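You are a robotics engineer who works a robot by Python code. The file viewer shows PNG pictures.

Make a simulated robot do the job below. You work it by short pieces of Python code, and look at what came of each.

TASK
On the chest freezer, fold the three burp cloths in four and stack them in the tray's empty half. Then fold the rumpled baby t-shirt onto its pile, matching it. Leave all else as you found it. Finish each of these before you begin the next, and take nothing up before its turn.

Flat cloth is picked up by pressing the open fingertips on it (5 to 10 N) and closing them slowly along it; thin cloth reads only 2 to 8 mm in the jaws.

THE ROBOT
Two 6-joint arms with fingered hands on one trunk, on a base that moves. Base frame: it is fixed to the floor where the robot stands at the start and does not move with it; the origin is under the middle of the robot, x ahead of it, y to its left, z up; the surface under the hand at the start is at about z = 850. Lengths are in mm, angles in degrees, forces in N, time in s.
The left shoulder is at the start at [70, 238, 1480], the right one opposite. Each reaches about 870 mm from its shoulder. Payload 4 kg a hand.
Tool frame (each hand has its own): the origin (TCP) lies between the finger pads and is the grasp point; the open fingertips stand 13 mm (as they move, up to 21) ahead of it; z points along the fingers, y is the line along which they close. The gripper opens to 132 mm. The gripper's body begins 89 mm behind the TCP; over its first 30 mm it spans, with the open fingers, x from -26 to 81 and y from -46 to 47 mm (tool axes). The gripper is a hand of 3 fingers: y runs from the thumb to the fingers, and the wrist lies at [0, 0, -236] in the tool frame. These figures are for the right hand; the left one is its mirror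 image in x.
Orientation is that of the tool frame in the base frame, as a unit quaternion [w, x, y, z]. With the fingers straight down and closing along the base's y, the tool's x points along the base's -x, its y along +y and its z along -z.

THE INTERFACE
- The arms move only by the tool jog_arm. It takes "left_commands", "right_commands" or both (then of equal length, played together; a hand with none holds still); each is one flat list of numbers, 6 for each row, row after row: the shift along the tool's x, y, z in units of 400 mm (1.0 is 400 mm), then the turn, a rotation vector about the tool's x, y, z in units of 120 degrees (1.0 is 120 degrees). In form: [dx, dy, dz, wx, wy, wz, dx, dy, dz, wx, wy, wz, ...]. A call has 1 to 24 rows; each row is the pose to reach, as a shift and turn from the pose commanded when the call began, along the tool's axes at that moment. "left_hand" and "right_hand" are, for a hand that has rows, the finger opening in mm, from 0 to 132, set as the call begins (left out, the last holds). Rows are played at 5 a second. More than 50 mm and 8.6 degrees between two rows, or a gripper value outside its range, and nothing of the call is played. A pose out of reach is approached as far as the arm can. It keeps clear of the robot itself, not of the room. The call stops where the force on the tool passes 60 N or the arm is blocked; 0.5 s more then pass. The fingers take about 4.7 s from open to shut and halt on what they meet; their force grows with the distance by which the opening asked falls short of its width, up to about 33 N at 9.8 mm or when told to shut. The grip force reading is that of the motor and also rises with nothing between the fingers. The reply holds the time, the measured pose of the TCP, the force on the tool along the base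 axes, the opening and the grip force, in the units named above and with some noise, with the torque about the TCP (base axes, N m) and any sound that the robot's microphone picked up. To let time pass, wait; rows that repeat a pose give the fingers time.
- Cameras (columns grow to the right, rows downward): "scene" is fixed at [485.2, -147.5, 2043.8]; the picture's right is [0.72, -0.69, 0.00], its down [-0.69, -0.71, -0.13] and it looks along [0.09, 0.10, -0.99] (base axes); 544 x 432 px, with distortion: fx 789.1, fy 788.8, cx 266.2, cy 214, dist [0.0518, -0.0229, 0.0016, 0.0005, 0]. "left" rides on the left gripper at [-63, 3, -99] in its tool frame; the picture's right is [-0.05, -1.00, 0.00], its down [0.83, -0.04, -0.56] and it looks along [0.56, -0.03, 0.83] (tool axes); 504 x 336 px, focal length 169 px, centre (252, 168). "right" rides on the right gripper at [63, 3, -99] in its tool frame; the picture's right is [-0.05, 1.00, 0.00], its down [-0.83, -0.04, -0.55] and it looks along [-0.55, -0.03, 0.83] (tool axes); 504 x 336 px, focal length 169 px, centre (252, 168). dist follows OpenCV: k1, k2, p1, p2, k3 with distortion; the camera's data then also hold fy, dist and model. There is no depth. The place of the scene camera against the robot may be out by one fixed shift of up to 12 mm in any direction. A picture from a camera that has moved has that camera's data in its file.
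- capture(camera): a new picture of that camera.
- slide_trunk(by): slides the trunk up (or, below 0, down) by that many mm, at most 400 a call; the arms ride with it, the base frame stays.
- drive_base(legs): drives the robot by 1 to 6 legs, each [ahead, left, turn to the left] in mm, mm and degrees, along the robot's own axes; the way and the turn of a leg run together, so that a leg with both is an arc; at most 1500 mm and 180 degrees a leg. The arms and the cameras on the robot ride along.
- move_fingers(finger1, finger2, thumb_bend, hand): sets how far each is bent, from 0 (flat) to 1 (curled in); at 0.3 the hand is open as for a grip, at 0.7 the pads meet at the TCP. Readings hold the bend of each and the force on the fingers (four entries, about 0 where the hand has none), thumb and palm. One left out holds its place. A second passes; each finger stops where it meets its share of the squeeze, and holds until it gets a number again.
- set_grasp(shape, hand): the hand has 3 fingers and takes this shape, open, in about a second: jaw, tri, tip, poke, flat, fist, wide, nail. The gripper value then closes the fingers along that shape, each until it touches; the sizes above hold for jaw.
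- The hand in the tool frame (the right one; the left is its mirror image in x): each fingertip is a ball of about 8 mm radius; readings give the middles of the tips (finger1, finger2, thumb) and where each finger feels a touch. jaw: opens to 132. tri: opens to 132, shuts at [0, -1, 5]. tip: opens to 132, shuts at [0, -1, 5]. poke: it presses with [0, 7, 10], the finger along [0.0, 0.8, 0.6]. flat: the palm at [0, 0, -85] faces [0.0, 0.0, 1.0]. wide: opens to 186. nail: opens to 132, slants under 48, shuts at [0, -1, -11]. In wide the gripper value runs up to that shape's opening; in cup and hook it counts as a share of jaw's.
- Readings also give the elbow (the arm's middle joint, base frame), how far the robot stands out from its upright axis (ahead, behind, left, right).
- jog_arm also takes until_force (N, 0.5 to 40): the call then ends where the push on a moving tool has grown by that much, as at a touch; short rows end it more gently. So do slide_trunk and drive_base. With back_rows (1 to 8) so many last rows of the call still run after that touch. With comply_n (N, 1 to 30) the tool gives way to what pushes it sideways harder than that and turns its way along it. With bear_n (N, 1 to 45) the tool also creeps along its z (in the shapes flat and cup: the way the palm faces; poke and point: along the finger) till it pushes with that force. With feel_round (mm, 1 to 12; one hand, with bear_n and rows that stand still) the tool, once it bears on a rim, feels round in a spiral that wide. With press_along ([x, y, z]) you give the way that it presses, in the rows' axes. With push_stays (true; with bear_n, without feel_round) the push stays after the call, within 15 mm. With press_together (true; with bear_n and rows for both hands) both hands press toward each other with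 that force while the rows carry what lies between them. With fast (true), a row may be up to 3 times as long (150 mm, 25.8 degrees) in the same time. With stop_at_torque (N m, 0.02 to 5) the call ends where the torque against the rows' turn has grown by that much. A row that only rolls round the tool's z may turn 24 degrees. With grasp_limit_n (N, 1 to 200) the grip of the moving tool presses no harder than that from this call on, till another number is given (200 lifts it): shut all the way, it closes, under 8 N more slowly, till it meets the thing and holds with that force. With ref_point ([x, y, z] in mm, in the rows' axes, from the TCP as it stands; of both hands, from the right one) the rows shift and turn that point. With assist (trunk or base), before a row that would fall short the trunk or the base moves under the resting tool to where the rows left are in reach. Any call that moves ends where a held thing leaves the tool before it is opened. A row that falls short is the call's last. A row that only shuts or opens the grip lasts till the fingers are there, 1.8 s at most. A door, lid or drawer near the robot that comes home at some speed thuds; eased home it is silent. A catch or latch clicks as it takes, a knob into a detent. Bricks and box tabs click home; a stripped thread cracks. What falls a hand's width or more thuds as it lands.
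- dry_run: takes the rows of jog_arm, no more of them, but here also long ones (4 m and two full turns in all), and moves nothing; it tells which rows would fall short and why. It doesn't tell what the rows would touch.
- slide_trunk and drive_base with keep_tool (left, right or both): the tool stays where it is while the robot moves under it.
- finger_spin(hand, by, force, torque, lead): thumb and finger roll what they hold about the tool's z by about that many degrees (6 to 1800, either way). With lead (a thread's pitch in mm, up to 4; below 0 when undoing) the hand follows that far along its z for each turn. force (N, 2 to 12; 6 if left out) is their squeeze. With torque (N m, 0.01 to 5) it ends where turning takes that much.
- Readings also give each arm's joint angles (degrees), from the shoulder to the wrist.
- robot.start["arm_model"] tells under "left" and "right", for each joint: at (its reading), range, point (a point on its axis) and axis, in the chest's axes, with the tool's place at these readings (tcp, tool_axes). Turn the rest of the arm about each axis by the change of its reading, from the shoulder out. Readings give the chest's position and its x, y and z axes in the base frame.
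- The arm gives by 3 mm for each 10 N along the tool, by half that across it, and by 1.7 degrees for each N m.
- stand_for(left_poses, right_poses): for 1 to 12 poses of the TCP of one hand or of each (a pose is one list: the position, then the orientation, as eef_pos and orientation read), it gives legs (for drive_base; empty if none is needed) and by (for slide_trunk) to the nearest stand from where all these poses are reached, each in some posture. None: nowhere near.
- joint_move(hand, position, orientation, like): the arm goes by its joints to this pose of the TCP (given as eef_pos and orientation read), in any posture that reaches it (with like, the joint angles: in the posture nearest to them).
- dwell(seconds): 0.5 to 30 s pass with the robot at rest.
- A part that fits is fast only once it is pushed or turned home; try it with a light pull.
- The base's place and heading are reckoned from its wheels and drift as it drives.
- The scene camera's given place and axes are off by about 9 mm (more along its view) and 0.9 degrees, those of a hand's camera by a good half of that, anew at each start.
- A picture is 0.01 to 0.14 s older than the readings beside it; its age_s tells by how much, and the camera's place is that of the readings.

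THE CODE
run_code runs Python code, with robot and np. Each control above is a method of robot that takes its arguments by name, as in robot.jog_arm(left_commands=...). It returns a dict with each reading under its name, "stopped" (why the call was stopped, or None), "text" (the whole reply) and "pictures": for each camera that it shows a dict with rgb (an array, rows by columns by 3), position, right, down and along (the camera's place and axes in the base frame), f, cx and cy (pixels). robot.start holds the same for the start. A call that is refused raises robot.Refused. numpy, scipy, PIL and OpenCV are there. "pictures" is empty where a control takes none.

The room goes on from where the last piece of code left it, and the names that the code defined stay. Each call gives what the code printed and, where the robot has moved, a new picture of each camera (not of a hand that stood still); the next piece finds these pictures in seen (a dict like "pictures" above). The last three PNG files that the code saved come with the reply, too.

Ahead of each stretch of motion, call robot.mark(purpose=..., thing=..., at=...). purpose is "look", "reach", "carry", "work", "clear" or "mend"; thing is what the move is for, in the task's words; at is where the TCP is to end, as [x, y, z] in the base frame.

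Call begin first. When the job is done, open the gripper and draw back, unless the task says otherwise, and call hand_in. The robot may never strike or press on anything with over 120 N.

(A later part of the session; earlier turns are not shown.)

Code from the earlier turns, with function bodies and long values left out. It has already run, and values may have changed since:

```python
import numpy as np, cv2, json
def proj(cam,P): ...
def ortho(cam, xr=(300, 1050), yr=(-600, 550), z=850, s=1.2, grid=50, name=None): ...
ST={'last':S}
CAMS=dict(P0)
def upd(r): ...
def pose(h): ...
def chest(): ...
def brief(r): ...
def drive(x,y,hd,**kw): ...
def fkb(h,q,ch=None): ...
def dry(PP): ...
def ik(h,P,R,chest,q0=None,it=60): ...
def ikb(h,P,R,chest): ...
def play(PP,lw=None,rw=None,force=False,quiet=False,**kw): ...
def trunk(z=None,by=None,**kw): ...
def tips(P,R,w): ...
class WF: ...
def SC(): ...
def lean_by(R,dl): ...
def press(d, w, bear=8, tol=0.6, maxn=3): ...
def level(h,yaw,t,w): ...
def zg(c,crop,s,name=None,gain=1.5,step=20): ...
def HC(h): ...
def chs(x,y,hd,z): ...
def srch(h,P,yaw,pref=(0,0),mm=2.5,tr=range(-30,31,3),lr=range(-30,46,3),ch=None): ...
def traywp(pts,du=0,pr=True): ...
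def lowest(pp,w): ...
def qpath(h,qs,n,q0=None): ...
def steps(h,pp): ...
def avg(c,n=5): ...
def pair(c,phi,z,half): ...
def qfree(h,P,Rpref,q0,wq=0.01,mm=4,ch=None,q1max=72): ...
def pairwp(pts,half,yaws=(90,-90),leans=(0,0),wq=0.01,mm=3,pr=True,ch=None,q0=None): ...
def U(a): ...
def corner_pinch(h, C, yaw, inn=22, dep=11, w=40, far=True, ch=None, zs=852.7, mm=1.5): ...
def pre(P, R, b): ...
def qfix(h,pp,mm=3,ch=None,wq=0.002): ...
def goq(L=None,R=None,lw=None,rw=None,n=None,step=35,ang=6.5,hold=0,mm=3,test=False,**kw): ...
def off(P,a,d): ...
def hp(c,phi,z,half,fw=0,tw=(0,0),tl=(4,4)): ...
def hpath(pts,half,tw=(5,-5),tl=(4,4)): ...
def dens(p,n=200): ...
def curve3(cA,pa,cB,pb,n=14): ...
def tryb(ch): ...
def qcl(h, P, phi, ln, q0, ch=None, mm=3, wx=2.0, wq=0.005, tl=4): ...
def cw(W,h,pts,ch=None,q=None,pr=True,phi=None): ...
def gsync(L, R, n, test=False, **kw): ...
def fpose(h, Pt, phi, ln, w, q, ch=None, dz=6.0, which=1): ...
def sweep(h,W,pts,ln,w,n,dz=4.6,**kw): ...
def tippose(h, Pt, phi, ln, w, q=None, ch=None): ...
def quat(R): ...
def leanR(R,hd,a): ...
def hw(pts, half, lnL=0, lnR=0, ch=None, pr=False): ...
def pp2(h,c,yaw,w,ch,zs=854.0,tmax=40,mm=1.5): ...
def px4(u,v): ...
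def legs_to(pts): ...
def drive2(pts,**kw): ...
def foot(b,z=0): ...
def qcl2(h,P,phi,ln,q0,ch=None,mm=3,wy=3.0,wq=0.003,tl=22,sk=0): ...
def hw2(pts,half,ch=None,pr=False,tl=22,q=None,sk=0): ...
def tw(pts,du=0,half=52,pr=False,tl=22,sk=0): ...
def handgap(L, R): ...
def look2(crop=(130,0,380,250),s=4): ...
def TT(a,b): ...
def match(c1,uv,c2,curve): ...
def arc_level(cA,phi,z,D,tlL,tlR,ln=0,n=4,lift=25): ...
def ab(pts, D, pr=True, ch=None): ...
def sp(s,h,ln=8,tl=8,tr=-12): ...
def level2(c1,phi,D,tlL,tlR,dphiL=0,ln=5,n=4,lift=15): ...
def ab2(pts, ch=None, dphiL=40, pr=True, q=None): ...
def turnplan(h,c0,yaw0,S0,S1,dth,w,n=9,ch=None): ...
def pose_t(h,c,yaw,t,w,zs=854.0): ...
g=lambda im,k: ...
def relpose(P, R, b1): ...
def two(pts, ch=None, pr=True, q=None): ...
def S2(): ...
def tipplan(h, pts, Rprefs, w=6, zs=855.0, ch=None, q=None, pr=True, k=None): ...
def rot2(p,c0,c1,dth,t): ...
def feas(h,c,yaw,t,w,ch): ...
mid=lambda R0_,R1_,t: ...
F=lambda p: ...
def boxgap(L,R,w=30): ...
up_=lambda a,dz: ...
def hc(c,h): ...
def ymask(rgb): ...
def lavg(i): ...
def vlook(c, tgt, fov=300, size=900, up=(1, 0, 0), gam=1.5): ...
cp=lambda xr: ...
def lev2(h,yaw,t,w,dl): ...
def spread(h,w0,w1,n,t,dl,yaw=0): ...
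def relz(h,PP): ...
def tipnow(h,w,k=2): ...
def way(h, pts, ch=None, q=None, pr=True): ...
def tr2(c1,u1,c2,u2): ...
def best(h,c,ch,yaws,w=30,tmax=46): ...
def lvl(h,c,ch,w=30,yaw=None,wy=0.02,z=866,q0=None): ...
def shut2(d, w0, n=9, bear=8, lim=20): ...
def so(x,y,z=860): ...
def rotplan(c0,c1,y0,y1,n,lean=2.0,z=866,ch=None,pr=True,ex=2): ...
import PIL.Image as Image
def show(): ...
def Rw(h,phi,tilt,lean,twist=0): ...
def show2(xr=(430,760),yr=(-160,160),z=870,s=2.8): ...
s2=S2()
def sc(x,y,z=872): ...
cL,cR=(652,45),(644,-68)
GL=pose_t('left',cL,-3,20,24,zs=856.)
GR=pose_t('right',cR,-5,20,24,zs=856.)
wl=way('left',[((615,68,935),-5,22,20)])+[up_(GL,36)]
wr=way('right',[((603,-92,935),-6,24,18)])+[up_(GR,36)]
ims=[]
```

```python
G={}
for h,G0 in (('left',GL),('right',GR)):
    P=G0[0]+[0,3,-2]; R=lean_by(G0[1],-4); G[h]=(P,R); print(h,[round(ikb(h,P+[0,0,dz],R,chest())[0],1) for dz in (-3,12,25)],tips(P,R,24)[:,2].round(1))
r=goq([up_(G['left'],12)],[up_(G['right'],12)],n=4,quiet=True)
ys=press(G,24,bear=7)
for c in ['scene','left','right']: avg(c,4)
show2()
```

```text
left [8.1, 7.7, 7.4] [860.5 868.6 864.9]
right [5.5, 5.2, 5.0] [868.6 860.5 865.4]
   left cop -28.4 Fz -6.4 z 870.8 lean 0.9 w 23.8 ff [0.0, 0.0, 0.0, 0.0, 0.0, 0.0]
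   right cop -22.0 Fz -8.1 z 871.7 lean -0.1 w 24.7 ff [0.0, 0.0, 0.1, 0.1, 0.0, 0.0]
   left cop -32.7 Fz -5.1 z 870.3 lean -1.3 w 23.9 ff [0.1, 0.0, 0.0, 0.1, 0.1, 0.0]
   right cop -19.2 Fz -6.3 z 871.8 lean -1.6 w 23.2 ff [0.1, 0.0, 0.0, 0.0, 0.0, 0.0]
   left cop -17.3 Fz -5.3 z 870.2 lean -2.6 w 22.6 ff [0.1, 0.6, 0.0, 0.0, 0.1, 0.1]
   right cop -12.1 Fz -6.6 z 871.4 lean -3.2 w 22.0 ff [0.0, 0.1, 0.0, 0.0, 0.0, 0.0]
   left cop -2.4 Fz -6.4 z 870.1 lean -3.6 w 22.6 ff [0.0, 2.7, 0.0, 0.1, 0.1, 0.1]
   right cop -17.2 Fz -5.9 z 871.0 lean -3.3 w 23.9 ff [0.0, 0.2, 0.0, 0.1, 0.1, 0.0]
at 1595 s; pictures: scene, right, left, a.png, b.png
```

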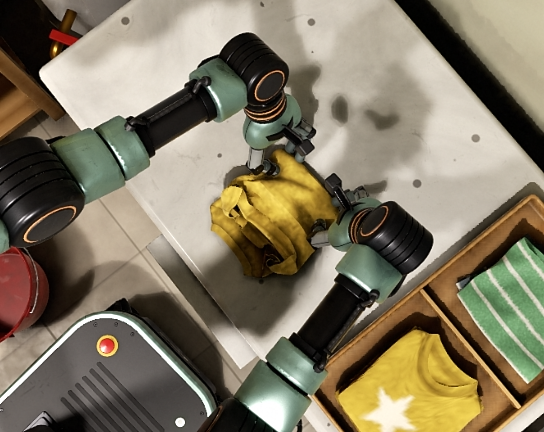

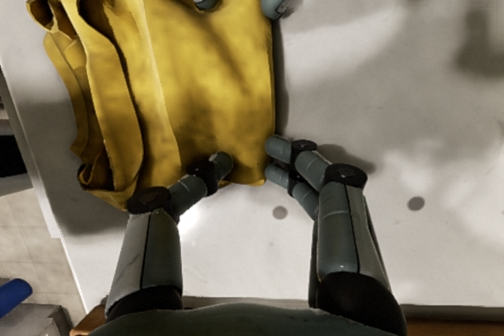

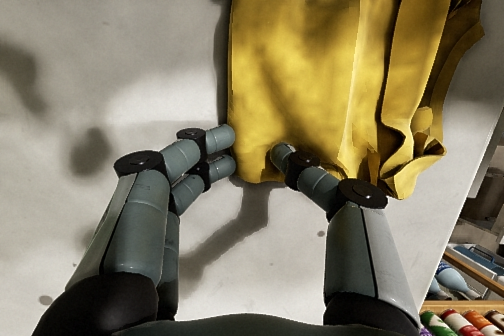

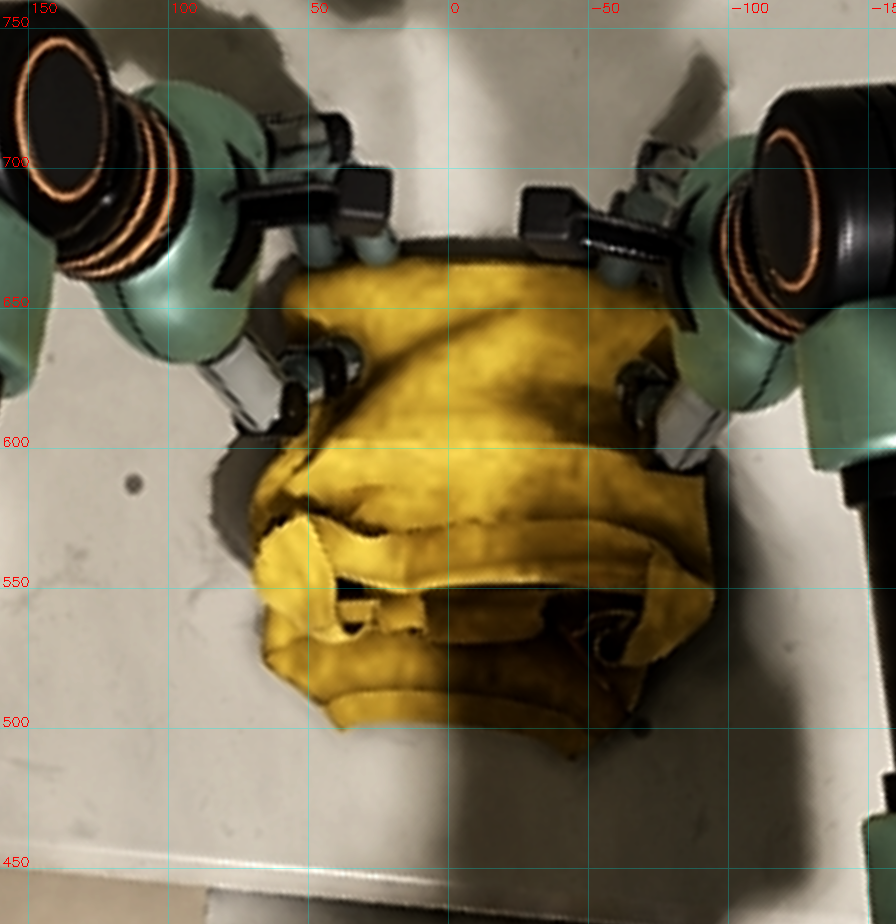

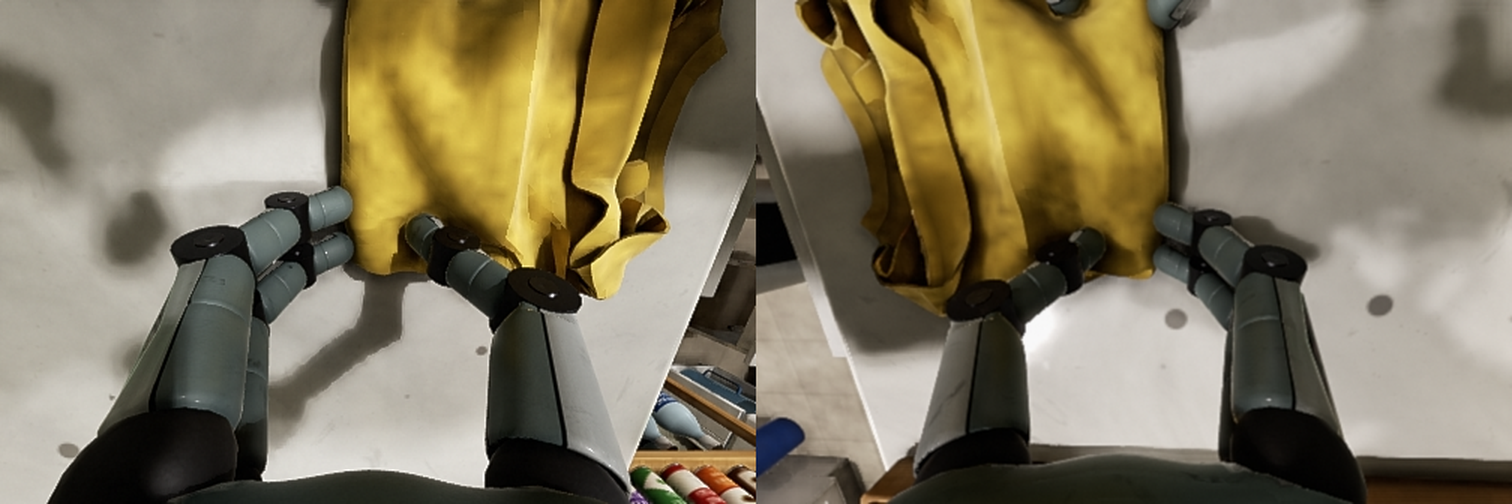

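```python
robot.mark(purpose='carry',thing="baby t-shirt: lift the folded packet by its fold and take it to its pile",at=[478,-277,930])
r=shut2({'left':(-3,0),'right':(-3,-1)},24,n=8,bear=7)
A=pose('left');B=pose('right')
PP={'left':[(A[0]+[-1.5*i,0,8*i],lean_by(A[1],1.0*i)) for i in range(1,7)],'right':[(B[0]+[-1.5*i,0,8*i],lean_by(B[1],1.0*i)) for i in range(1,7)]}
r=play(PP,force=True)
for c in ['scene','left','right']: avg(c,3)
show2()
```

```text
left [651.2, 47.2, 869.9] F [1.9, -1.3, 7.0] w 0.0 gf 20.2 ff [0.0, 2.1, 0.1, 0.1, 0.0, 0.0] tips [[-12.0, 2.5, 5.6], [11.8, 5.3, 6.1], [0.2, -16.0, 4.8]] touch [None, [16.0, 4.1, 14.5], None]
right [641.2, -63.5, 870.1] F [-0.2, 0.8, 6.9] w 4.9 gf 19.8 ff [0.1, 0.0, 0.1, 0.0, 0.1, 0.0] tips [[11.9, -0.5, 3.1], [-11.5, 2.3, 4.7], [0.1, -15.4, 2.4]] touch None
NOTE ['left hand out of reach, approached as far as the arm can: row 1 (row 1: joint 3 at its end (1 is at the shoulder); short by 8.0 mm and 1.0 degrees)', "left joints allow a turn about the tool's z of: [170.0, -170.0]", "right joints allow a turn about the tool's z of: [150.0, -180.0]"]
FELL SHORT 49.534836226639484 ['left hand out of reach, approached as far as the arm can: row 1 (row 1: joint 3 at its end (1 is at the shoulder); short by 8.0 mm and 1.0 degrees)', "left joints allow a turn about the tool's z of: [170.0, -170.0]", "right joints allow a turn about the tool's z of: [150.0, -180.0]"]
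t 1598.0 stopped None
  left [650.7, 47.1, 869.1] F [0.7, -0.8, 5.6] w 0.2 gf 20.5 q [66.6, -9.5, 0.0, 4.2, 17.5, -74.2, 0.0]
  right [638.9, -64.3, 874.6] F [0.6, 0.6, 0.0] w 4.2 gf 9.2 q [43.0, -10.1, 0.0, 49.8, 12.9, -91.2, 14.5]
at 1598 s; pictures: scene, right, left, a.png, b.png
```

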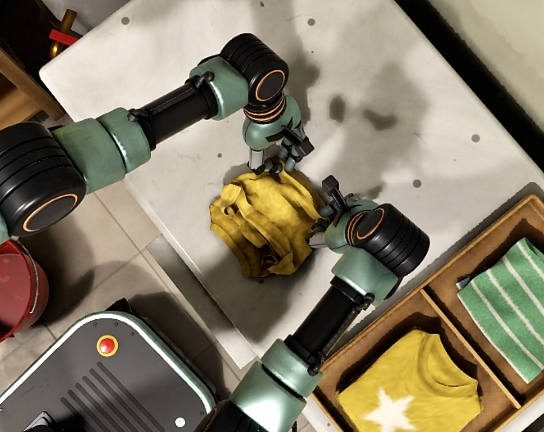

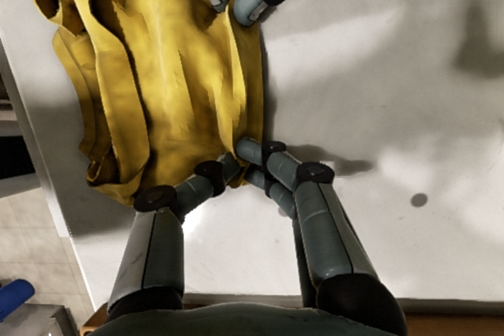

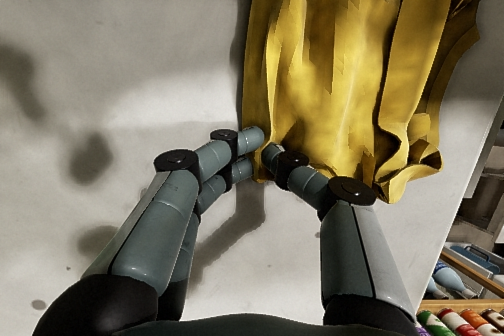

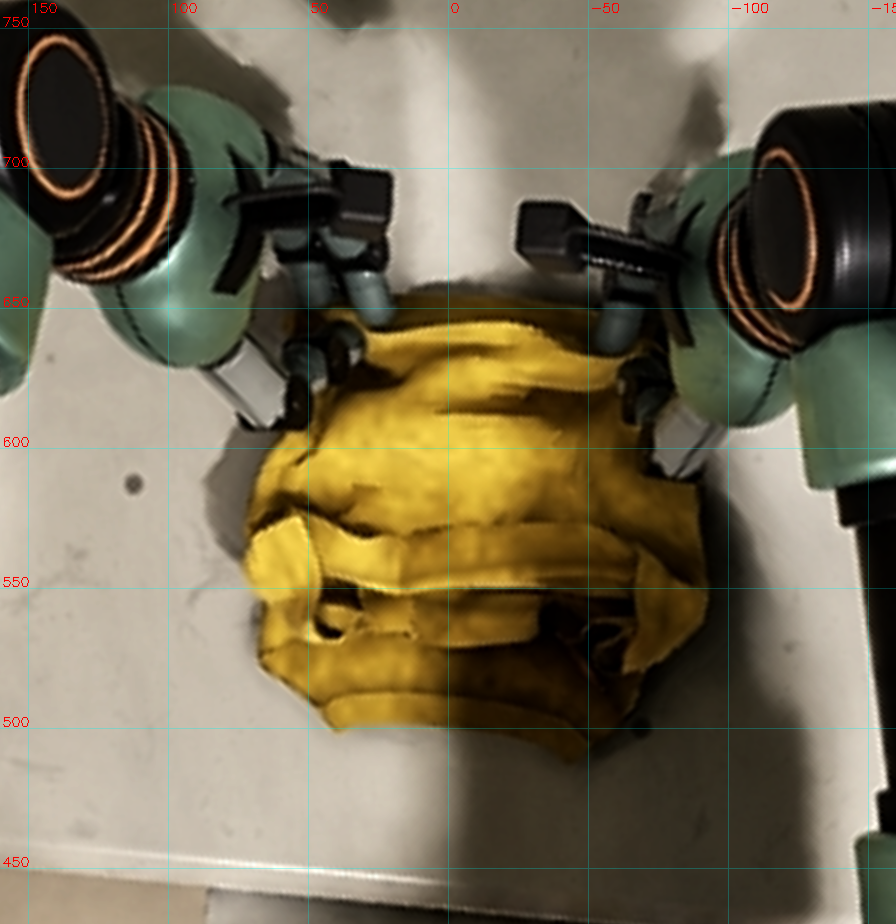

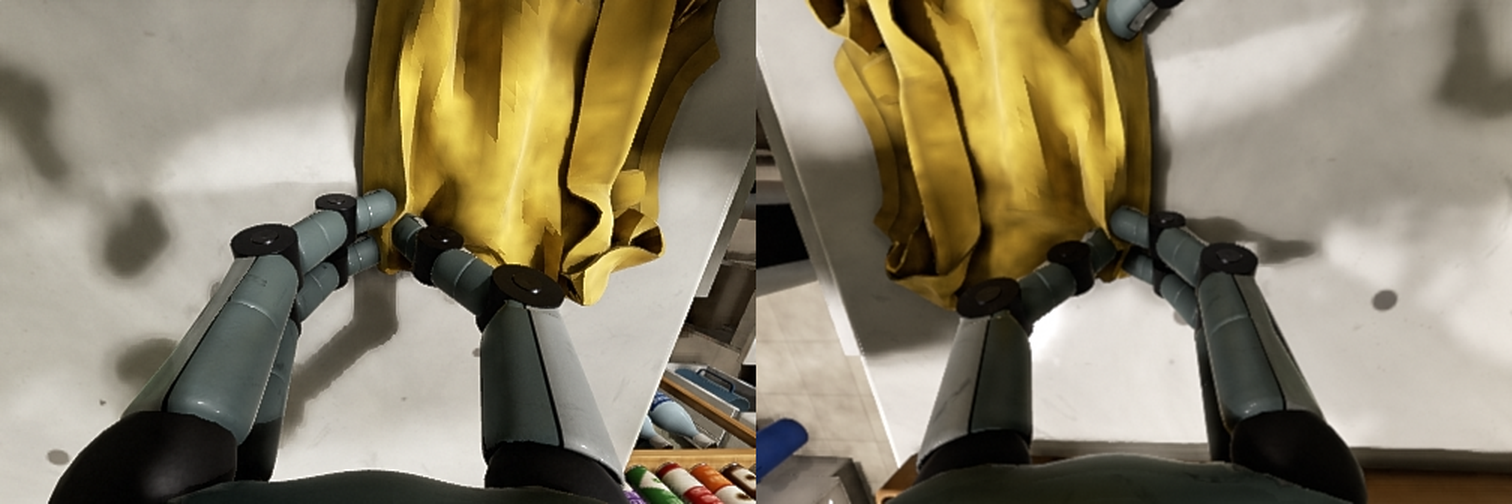

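```python
r=trunk(1365)
for c in ['scene','left','right']: avg(c,3)
show2()
```

```text
chest [20.9, -21.0, 1364.5] None
at 1601 s; pictures: scene, right, left, a.png, b.png
```

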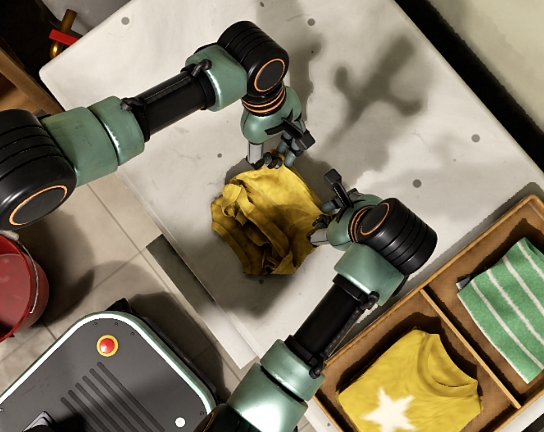

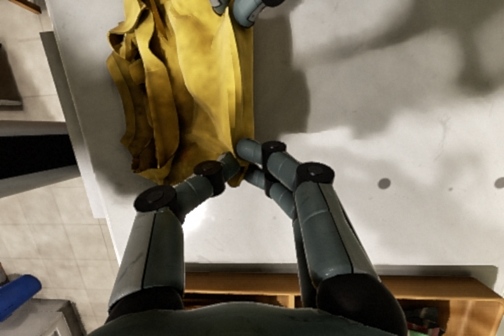

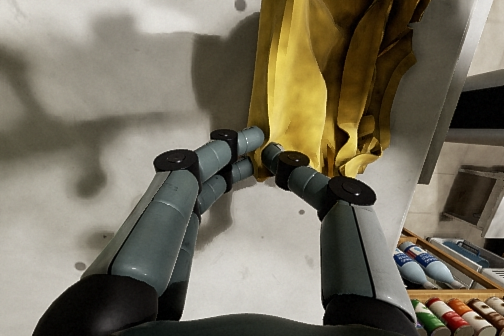

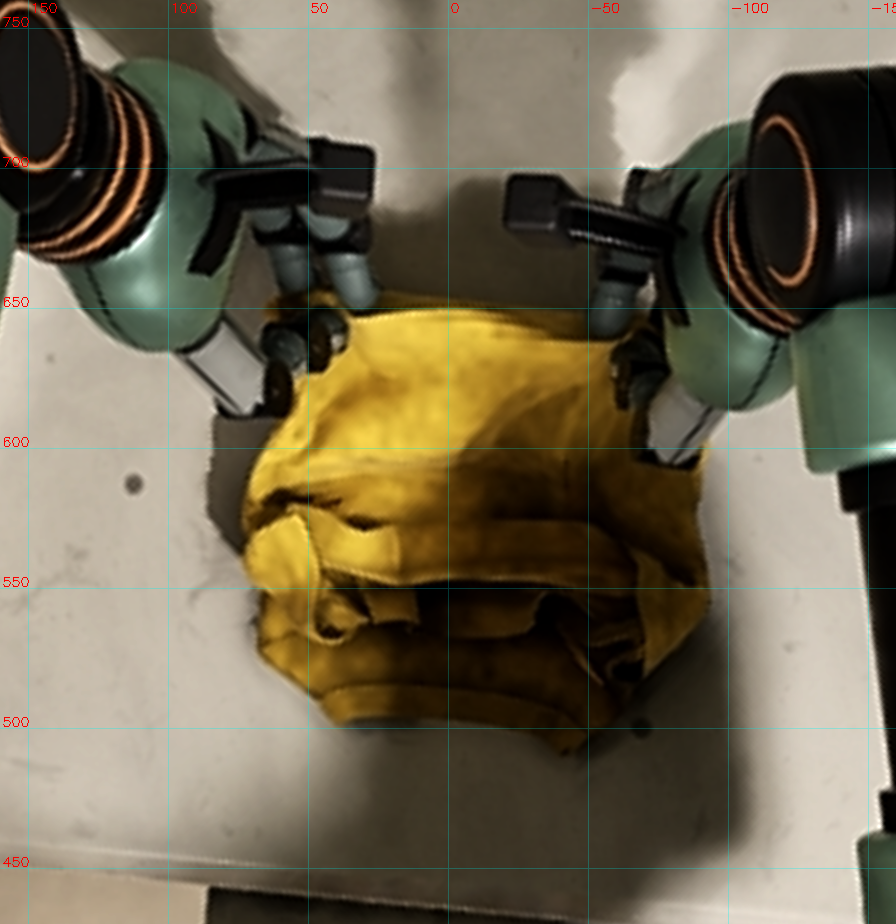

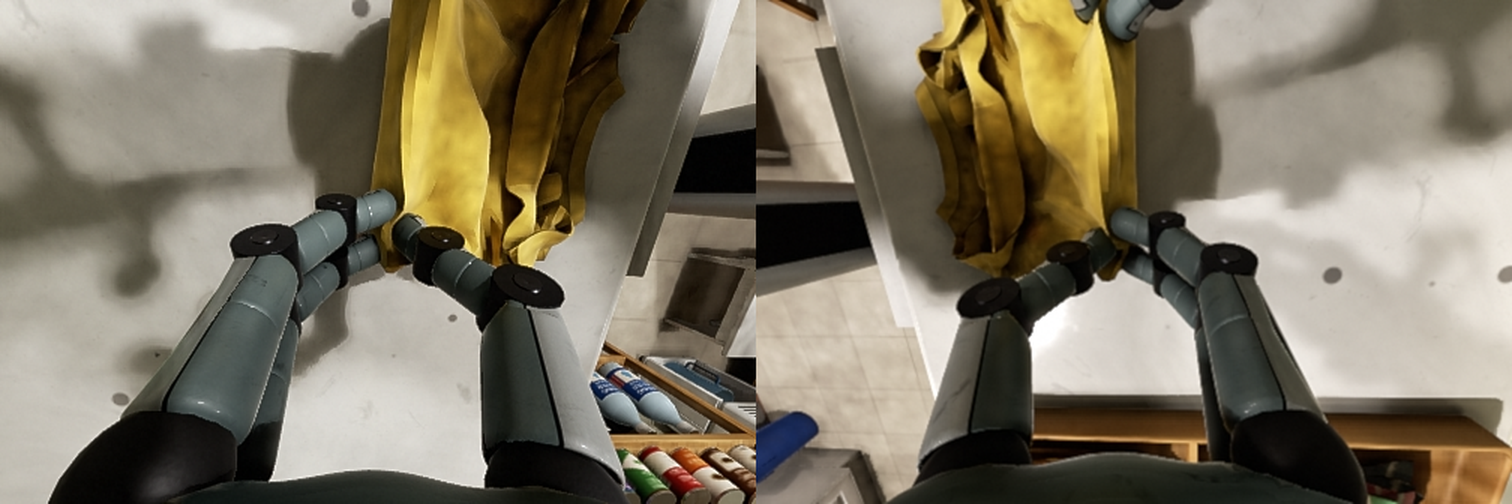

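```python
brief(ST['last'])
P,R=pose('left'); q0=np.array(ST['last']['left_joint angles'])
Pt=np.array([P[0]-2,P[1],pose('right')[0][2]+1]); Rt=lean_by(R,6)
q1,e,m=ik('left',Pt,Rt,chest(),np.array([45,-10,0,45,14,-88,0.])); print(q1.round(1),e,m)
for u in np.linspace(0,1,6): print((fkb('left',q0+(q1-q0)*u,chest())[0]).round(1))
d=dry({'left':[(Pt,Rt)]}); print(d['text'])
```

```text
t 1599.4 stopped None
  left [650.3, 47.8, 910.3] F [-0.1, -0.9, 0.7] w 0.0 gf 9.2 q [67.0, -9.5, 0.0, 2.9, 17.5, -73.4, -0.2]
  right [639.4, -64.3, 917.8] F [0.2, 0.2, -0.8] w 3.8 gf 9.3 q [42.9, -10.2, 0.0, 49.9, 12.8, -91.2, 14.5]
[ 46.5 -10.2   0.   42.9  13.1 -87.2   2.5] 0.006666842691940576 6.827627981522419
[649.2  45.7 914.7]
[654.2  43.6 913.3]
[656.6  42.8 913.1]
[656.4  43.2 913.9]
[653.6  44.9 915.8]
[648.3  47.8 918.8]
left hand would fall short: row 1 (row 1: joint 3 at its end (1 is at the shoulder); short by 9.0 mm and 6.0 degrees; another posture of the arm reaches the last pose; with assist the robot looks for a place from which the rows are in reach)
left fingertips at the last pose, as now bent (base frame): [[646.0, 35.0, 920.0], [651.0, 57.0, 912.0], [632.0, 47.0, 916.0]]
at 1601 s; pictures: scene
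```

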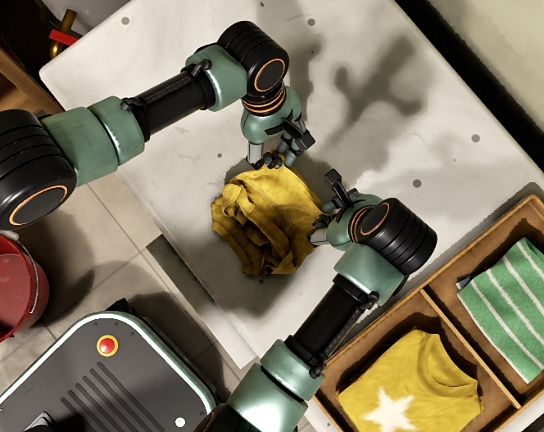

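```python
robot.mark(purpose='mend',thing="left elbow, straight at its end stop, while holding the baby t-shirt",at=[float(x) for x in Pt.round()])
r=upd(robot.joint_move(hand='left',position=[float(x) for x in Pt],orientation=quat(Rt),like=[float(x) for x in q1])); brief(r)
print([l for l in r['text'].split('\n') if not l.startswith(('time_s','left_','right_'))])
for c in ['scene','left','right']: avg(c,3)
show2()
```

```text
t 1603.3 stopped None
  left [649.1, 48.0, 918.3] F [0.3, -0.9, 0.5] w 0.0 gf 8.8 q [46.2, -10.5, 0.0, 44.1, 12.7, -88.0, 2.8]
  right [639.2, -64.4, 918.3] F [0.3, 0.3, -0.9] w 3.8 gf 9.3 q [42.9, -10.2, 0.0, 50.1, 12.8, -91.3, 14.5]
['trunk travel left (down, up): [-810.0, 130.0]', 'robot x, y, heading: [18.6, -23.9, 1.3]', 'stands out: [680.0, 250.0, 300.0, 300.0]', 'chest position: [20.4, -21.2, 1364.0]', 'chest axes: [[0.9997, 0.0258, -0.0036], [-0.0258, 0.9997, 0.0001], [0.0036, 0.0, 1.0]]']
at 1603 s; pictures: scene, left, a.png, b.png
```

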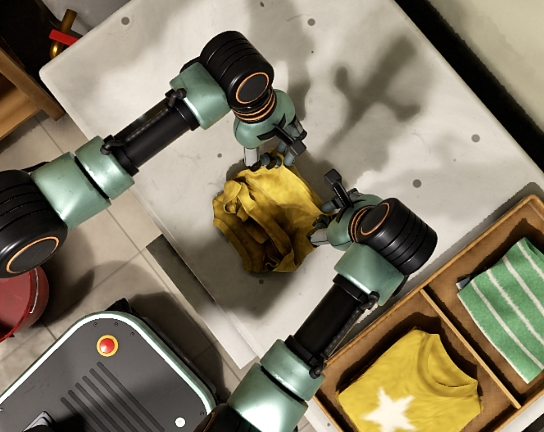

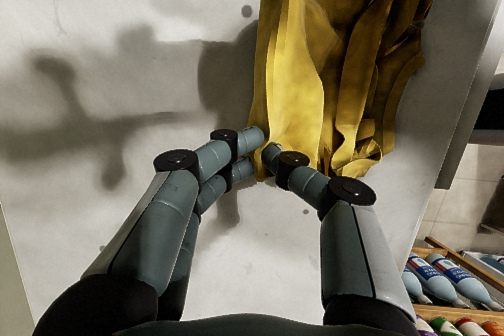

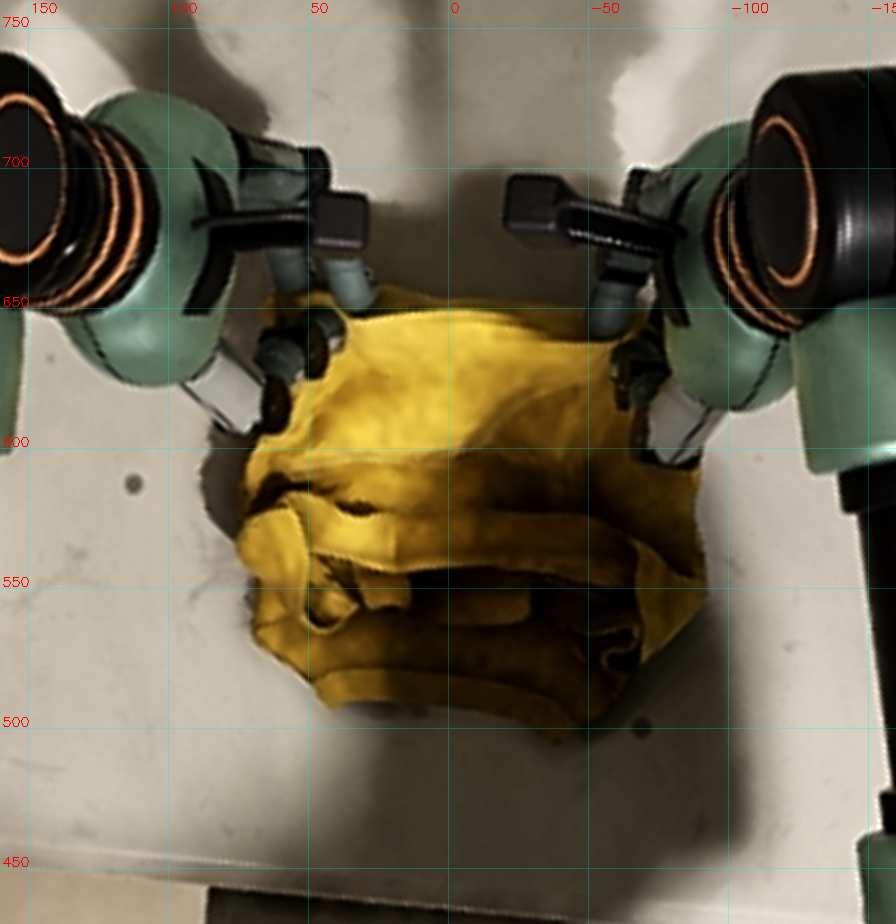

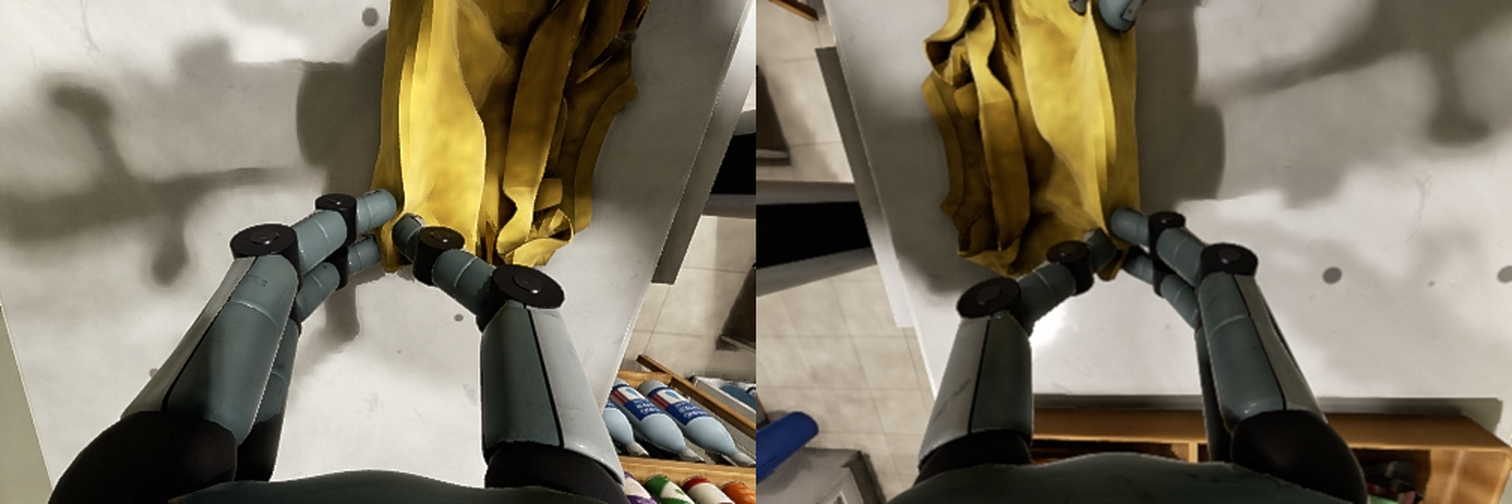

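```python
PF=WF((453,-333.5),-3)
lay=[(200,185,22),(188,150,26),(160,122,32),(120,95,40),(70,60,50),(35,36,56),(14,24,58)]
for ch in [chs(-10,-280,-6,1364),chs(-10,-280,-6,1440),chs(-25,-285,-5,1400)]:
    print(np.round(ch))
    L,R=two([(PF.p(v,0,0),-3,905+z,113,ln,21,21) for v,z,ln in lay],ch=ch)
print(chest())
L,R=two([((632,-8),-4.5,965,113,10,21,21),((618,-8),-4,1020,113,18,21,21),((615,-8),-3,1085,113,24,21,21)])
```

```text
[  -4. -281. 1364.   -6.]
[ 656. -288. 1090.] [41, -13, 0, 81, 10, -100, 9] [ 0.32 -0.39 -0.86] | [ 650. -400. 1090.] [43, -13, 0, 77, 11, -99, 4] [ 0.34  0.37 -0.87]
[ 644. -287. 1055.] [35, -11, 0, 84, 15, -95, 7] [ 0.33 -0.45 -0.83] | [ 638. -400. 1055.] [37, -12, 0, 80, 15, -94, 1] [ 0.36  0.43 -0.83]
[ 616. -285. 1027.] [26, -9, 0, 90, 23, -90, 3] [ 0.35 -0.55 -0.76] | [ 610. -398. 1027.] [28, -9, 0, 88, 23, -90, -3] [ 0.39  0.52 -0.76]
[ 576. -283. 1000.] [11, -7, 0, 101, 33, -77, -9] [ 0.46 -0.64 -0.61] | [ 570. -396. 1000.] [13, -7, 0, 98, 33, -78, -14] [ 0.5   0.6  -0.63]
[ 526. -281.  965.] [-5, -7, 0, 106, 41, -62, -26] [ 0.56 -0.67 -0.49] | [ 520. -394.  965.] [-3, -7, 0, 106, 39, -64, -29] [ 0.62  0.59 -0.51]
[ 491. -279.  941.] [-13, -7, 0, 107, 49, -53, -41] [ 0.61 -0.68 -0.41] | [ 485. -392.  941.] [-12, -7, 0, 107, 46, -54, -41] [ 0.68  0.59 -0.44]
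[ 470. -278.  929.] [-17, -7, 0, 107, 55, -50, -49] [ 0.63 -0.68 -0.38] | [ 464. -391.  929.] [-17, -7, 0, 108, 50, -50, -48] [ 0.7   0.58 -0.41]
[  -4. -281. 1440.   -6.]
[ 656. -288. 1090.] [36, -11, 0, 75, 12, -90, 6] [ 0.31 -0.4  -0.86] | [ 650. -400. 1090.] [38, -12, 0, 71, 12, -89, 1] [ 0.33  0.38 -0.86]
[ 644. -287. 1055.] [30, -10, 0, 77, 16, -84, 3] [ 0.33 -0.46 -0.83] | [ 638. -400. 1055.] [33, -10, 0, 73, 17, -84, -3] [ 0.36  0.43 -0.83]
[ 616. -285. 1027.] [22, -8, 0, 82, 25, -79, -3] [ 0.35 -0.55 -0.76] | [ 610. -398. 1027.] [24, -8, 0, 79, 25, -79, -8] [ 0.39  0.52 -0.76]
[ 576. -283. 1000.] [7, -7, 0, 91, 34, -64, -18] [ 0.49 -0.62 -0.61] | [ 570. -396. 1000.] [9, -7, 0, 89, 34, -66, -22] [ 0.53  0.57 -0.63]
[ 526. -281.  965.] [-6, -7, 0, 94, 44, -51, -36] [ 0.59 -0.63 -0.5 ] | [ 520. -394.  965.] [-4, -7, 0, 94, 42, -52, -38] [ 0.64  0.56 -0.53]
[ 491. -279.  941.] [-13, -7, 0, 93, 57, -43, -54] [ 0.64 -0.64 -0.42] | [ 485. -392.  941.] [-12, -7, 0, 94, 52, -43, -53] [ 0.7   0.55 -0.45]
[ 470. -278.  929.] [-16, -7, 0, 92, 64, -40, -64] [ 0.66 -0.64 -0.39] | [ 464. -391.  929.] [-16, -7, 0, 93, 58, -40, -61] [ 0.72  0.54 -0.43]
[ -19. -286. 1400.   -5.]
[ 656. -288. 1090.] [41, -13, 0, 74, 9, -92, 7] [ 0.33 -0.38 -0.87] | [ 650. -400. 1090.] [42, -12, 0, 72, 10, -92, 3] [ 0.35  0.36 -0.87]
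[ 644. -287. 1055.] [35, -11, 0, 76, 14, -88, 4] [ 0.34 -0.43 -0.83] | [ 638. -400. 1055.] [36, -11, 0, 75, 13, -87, 0] [ 0.38  0.4  -0.84]
[ 616. -285. 1027.] [27, -9, 0, 83, 22, -83, -1] [ 0.36 -0.53 -0.77] | [ 610. -398. 1027.] [27, -9, 0, 82, 21, -83, -5] [ 0.41  0.49 -0.77]
[ 576. -283. 1000.] [12, -7, 0, 92, 33, -71, -13] [ 0.47 -0.63 -0.62] | [ 570. -396. 1000.] [13, -7, 0, 92, 31, -72, -16] [ 0.51  0.57 -0.64]
[ 526. -281.  965.] [-3, -7, 0, 98, 42, -57, -31] [ 0.58 -0.65 -0.5 ] | [ 520. -394.  965.] [-2, -7, 0, 99, 39, -58, -31] [ 0.63  0.57 -0.52]
[ 491. -279.  941.] [-10, -7, 0, 98, 52, -49, -47] [ 0.63 -0.65 -0.42] | [ 485. -392.  941.] [-11, -7, 0, 100, 47, -48, -45] [ 0.69  0.57 -0.45]
[ 470. -278.  929.] [-14, -7, 0, 98, 57, -46, -55] [ 0.65 -0.66 -0.39] | [ 464. -391.  929.] [-15, -7, 0, 100, 52, -45, -52] [ 0.71  0.56 -0.42]
(20.4, -21.2, 1364.0, 1.3)
[636.  48. 965.] [37, -11, 0, 68, 12, -95, 1] [ 0.16 -0.36 -0.92] | [628. -64. 965.] [33, -11, 0, 72, 15, -96, 13] [ 0.09  0.43 -0.9 ]
[ 622.   48. 1020.] [33, -10, 0, 83, 18, -101, 2] [ 0.23 -0.45 -0.86] | [ 614.  -64. 1020.] [30, -10, 0, 86, 21, -101, 13] [ 0.15  0.51 -0.85]
[ 618.   48. 1085.] [33, -11, 0, 93, 21, -106, 4] [ 0.3  -0.49 -0.82] | [ 612.  -65. 1085.] [31, -10, 0, 95, 23, -106, 14] [ 0.23  0.54 -0.81]
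at 1603 s; pictures: none, as the robot has not moved
```

```python
robot.mark(purpose='carry',thing="baby t-shirt: take the folded packet to its pile",at=[470,-278,929])
L,R=two([((636,-8),-4.5,965,113,10,21,21),((630,-8),-4,1020,113,18,21,21),((636,-8),-3,1085,113,24,21,21)],pr=False)
PP=gsync(L,R,13,test=True)
for h in PP: PP[h]+=[PP[h][-1]]*2
r=play(PP)
for c in ['scene','left','right']: avg(c,4)
show()
```

```text
dist [113, 113, 113, 113, 113, 113, 113, 113, 113, 113, 113, 113, 113] (np.float64(16.2), np.float64(2.6)) (np.float64(16.1), np.float64(3.1)) low 910 909
NOTE ["left joints allow a turn about the tool's z of: [170.0, -170.0]", "right joints allow a turn about the tool's z of: [160.0, -180.0]"]
t 1606.5 stopped None
  left [637.6, 48.9, 1085.1] F [0.0, -0.8, 0.6] w 0.0 gf 9.2 q [35.8, -11.7, 0.0, 89.2, 17.5, -104.2, 3.0]
  right [632.7, -63.8, 1085.3] F [-0.1, 0.4, -1.3] w 3.8 gf 9.1 q [34.1, -10.9, 0.0, 92.0, 19.2, -104.6, 12.7]
at 1608 s; pictures: scene, right, left, a.png, b.png
```

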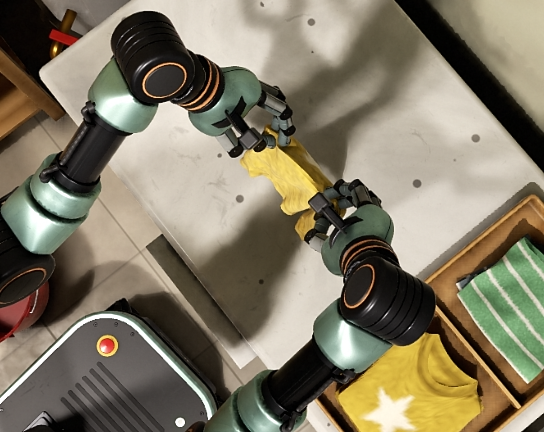

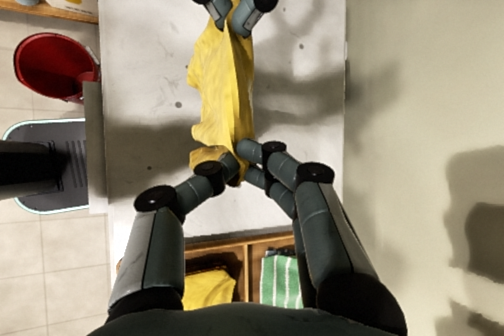

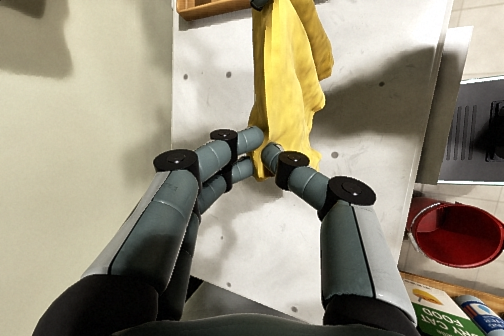

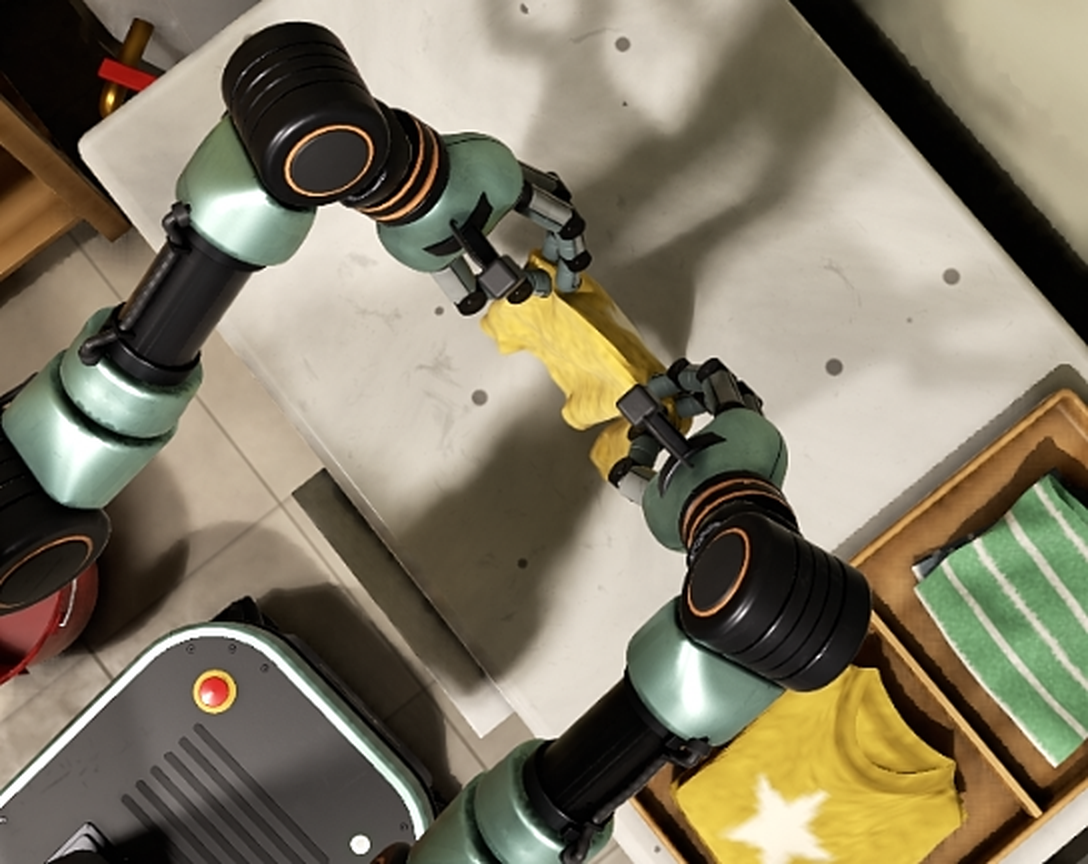

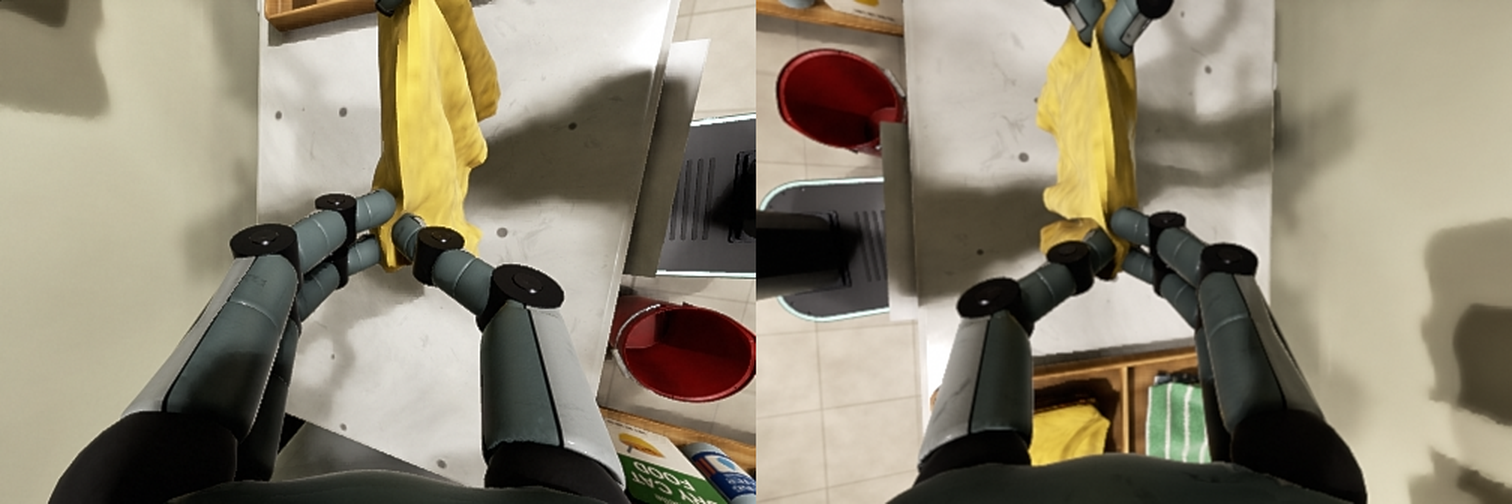

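```python
for c in ['scene','left','right']: avg(c,8)
a=zg(CAMS['left'],(220,0,370,200),4,gain=0.9); b=zg(CAMS['right'],(160,0,310,200),4,gain=0.9)
Image.fromarray(np.hstack([a,b])).save('b.png')
im=ortho(S2(),(520,720),(-140,120),z=980,s=4,grid=20); Image.fromarray(im).save('a.png')
```

```text
at 1608 s; pictures: b.png, a.png
```

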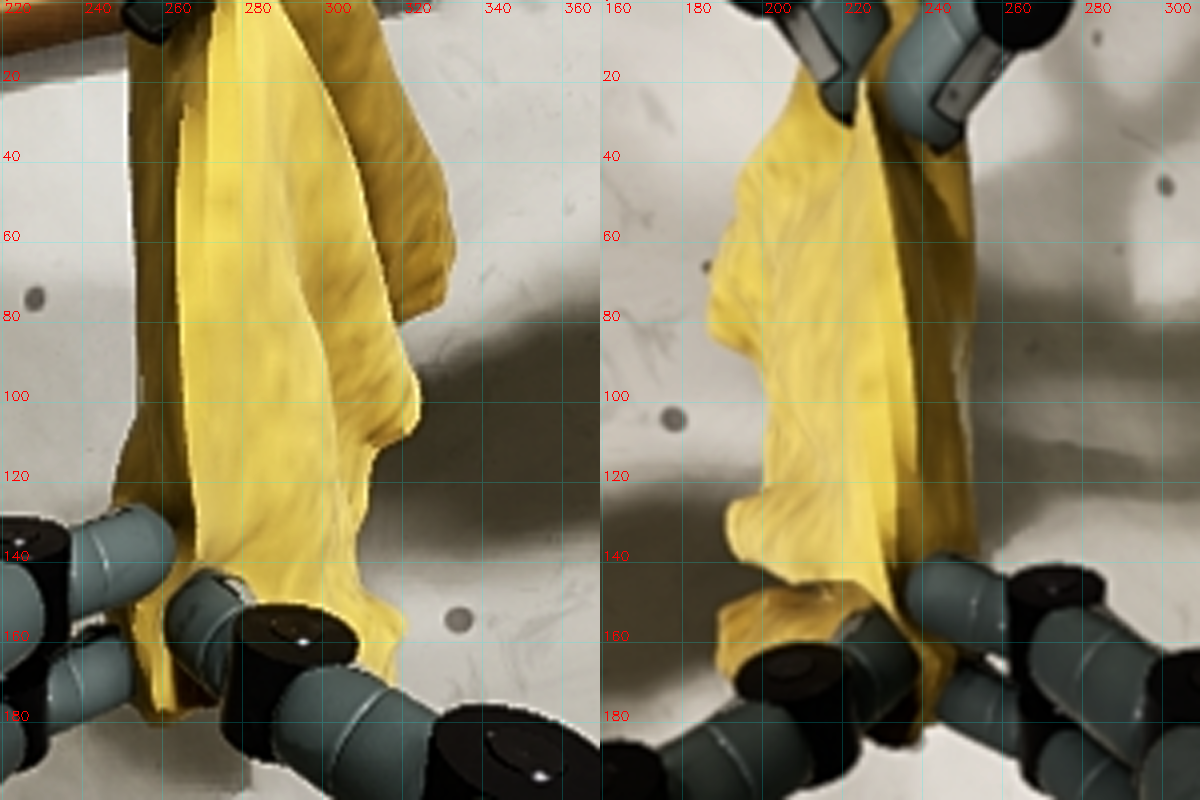

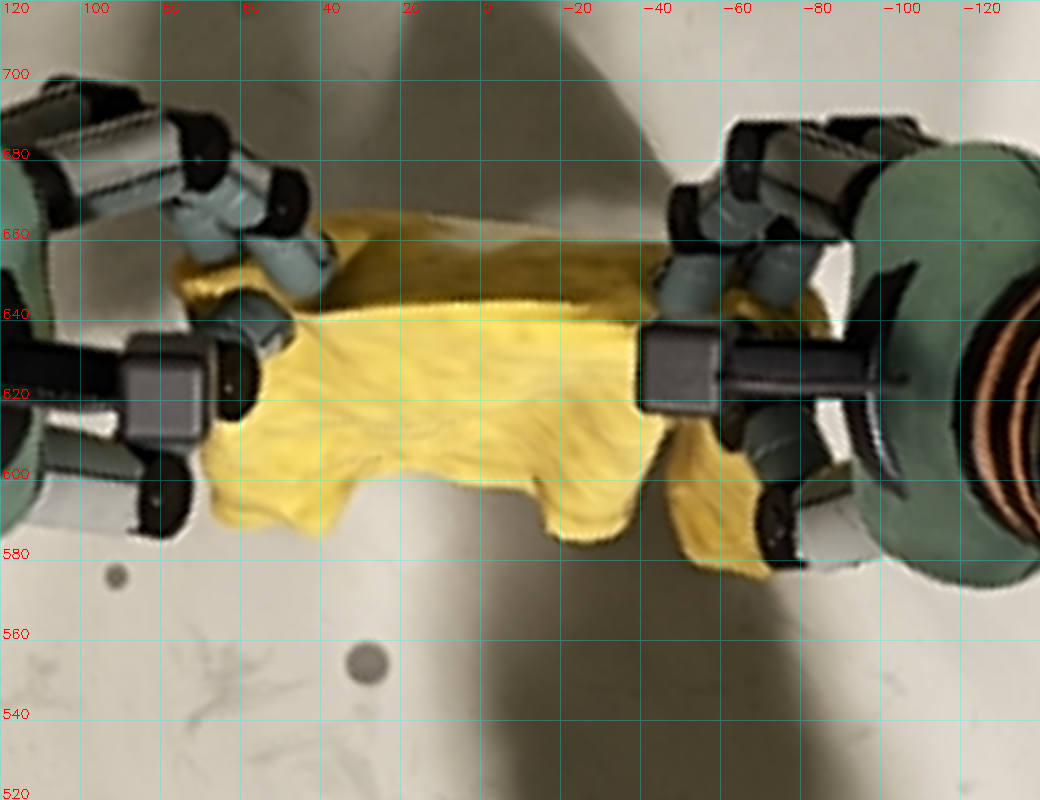

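```python
s2=S2()
for nm,xy,l,r_ in [('pleat',(584.5,-24),(324.5,102),(191,130)),('right corner',(576,-68),(333.5,63),(188.5,168)),('left corner',(586.5,40),(320.5,157),(186.5,78))]:
    uv=proj(s2,np.array([xy[0],xy[1],980.]))
    print(nm,tr2(s2,uv,HC('left'),l),tr2(s2,uv,HC('right'),r_),tr2(HC('left'),l,HC('right'),r_))
```

```text
pleat (array([588., -20., 937.]), np.float64(3.7)) (array([588., -19., 961.]), np.float64(7.0)) (array([588., -15., 953.]), np.float64(3.0))
right corner (array([578., -66., 943.]), np.float64(2.9)) (array([580., -66., 943.]), np.float64(0.2)) (array([578., -66., 940.]), np.float64(2.6))
left corner (array([591.,  54., 920.]), np.float64(10.8)) (array([590.,  42., 975.]), np.float64(6.4)) (array([590.,  57., 947.]), np.float64(2.5))
at 1608 s; pictures: none, as the robot has not moved
```

```python
r=drive(-12,-281,-5.5)
r=upd(robot.dwell(seconds=0.5))
for c in ['scene','left','right']: avg(c,6)
show()
```

```text
t 1610.7 stopped None
  left [612.0, -278.9, 1085.7] F [-0.1, -0.9, 1.0] w 0.0 gf 9.2 q [35.6, -11.7, 0.0, 89.6, 17.6, -104.1, 3.0]
  right [593.9, -391.1, 1085.1] F [-0.2, 0.3, -0.8] w 3.8 gf 9.0 q [34.0, -10.8, 0.0, 92.1, 19.3, -104.6, 12.7]
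[-14.9, -278.8, -5.3] [-9.5, -276.2, 1364.0]
at 1611 s; pictures: scene, right, left, a.png, b.png
```

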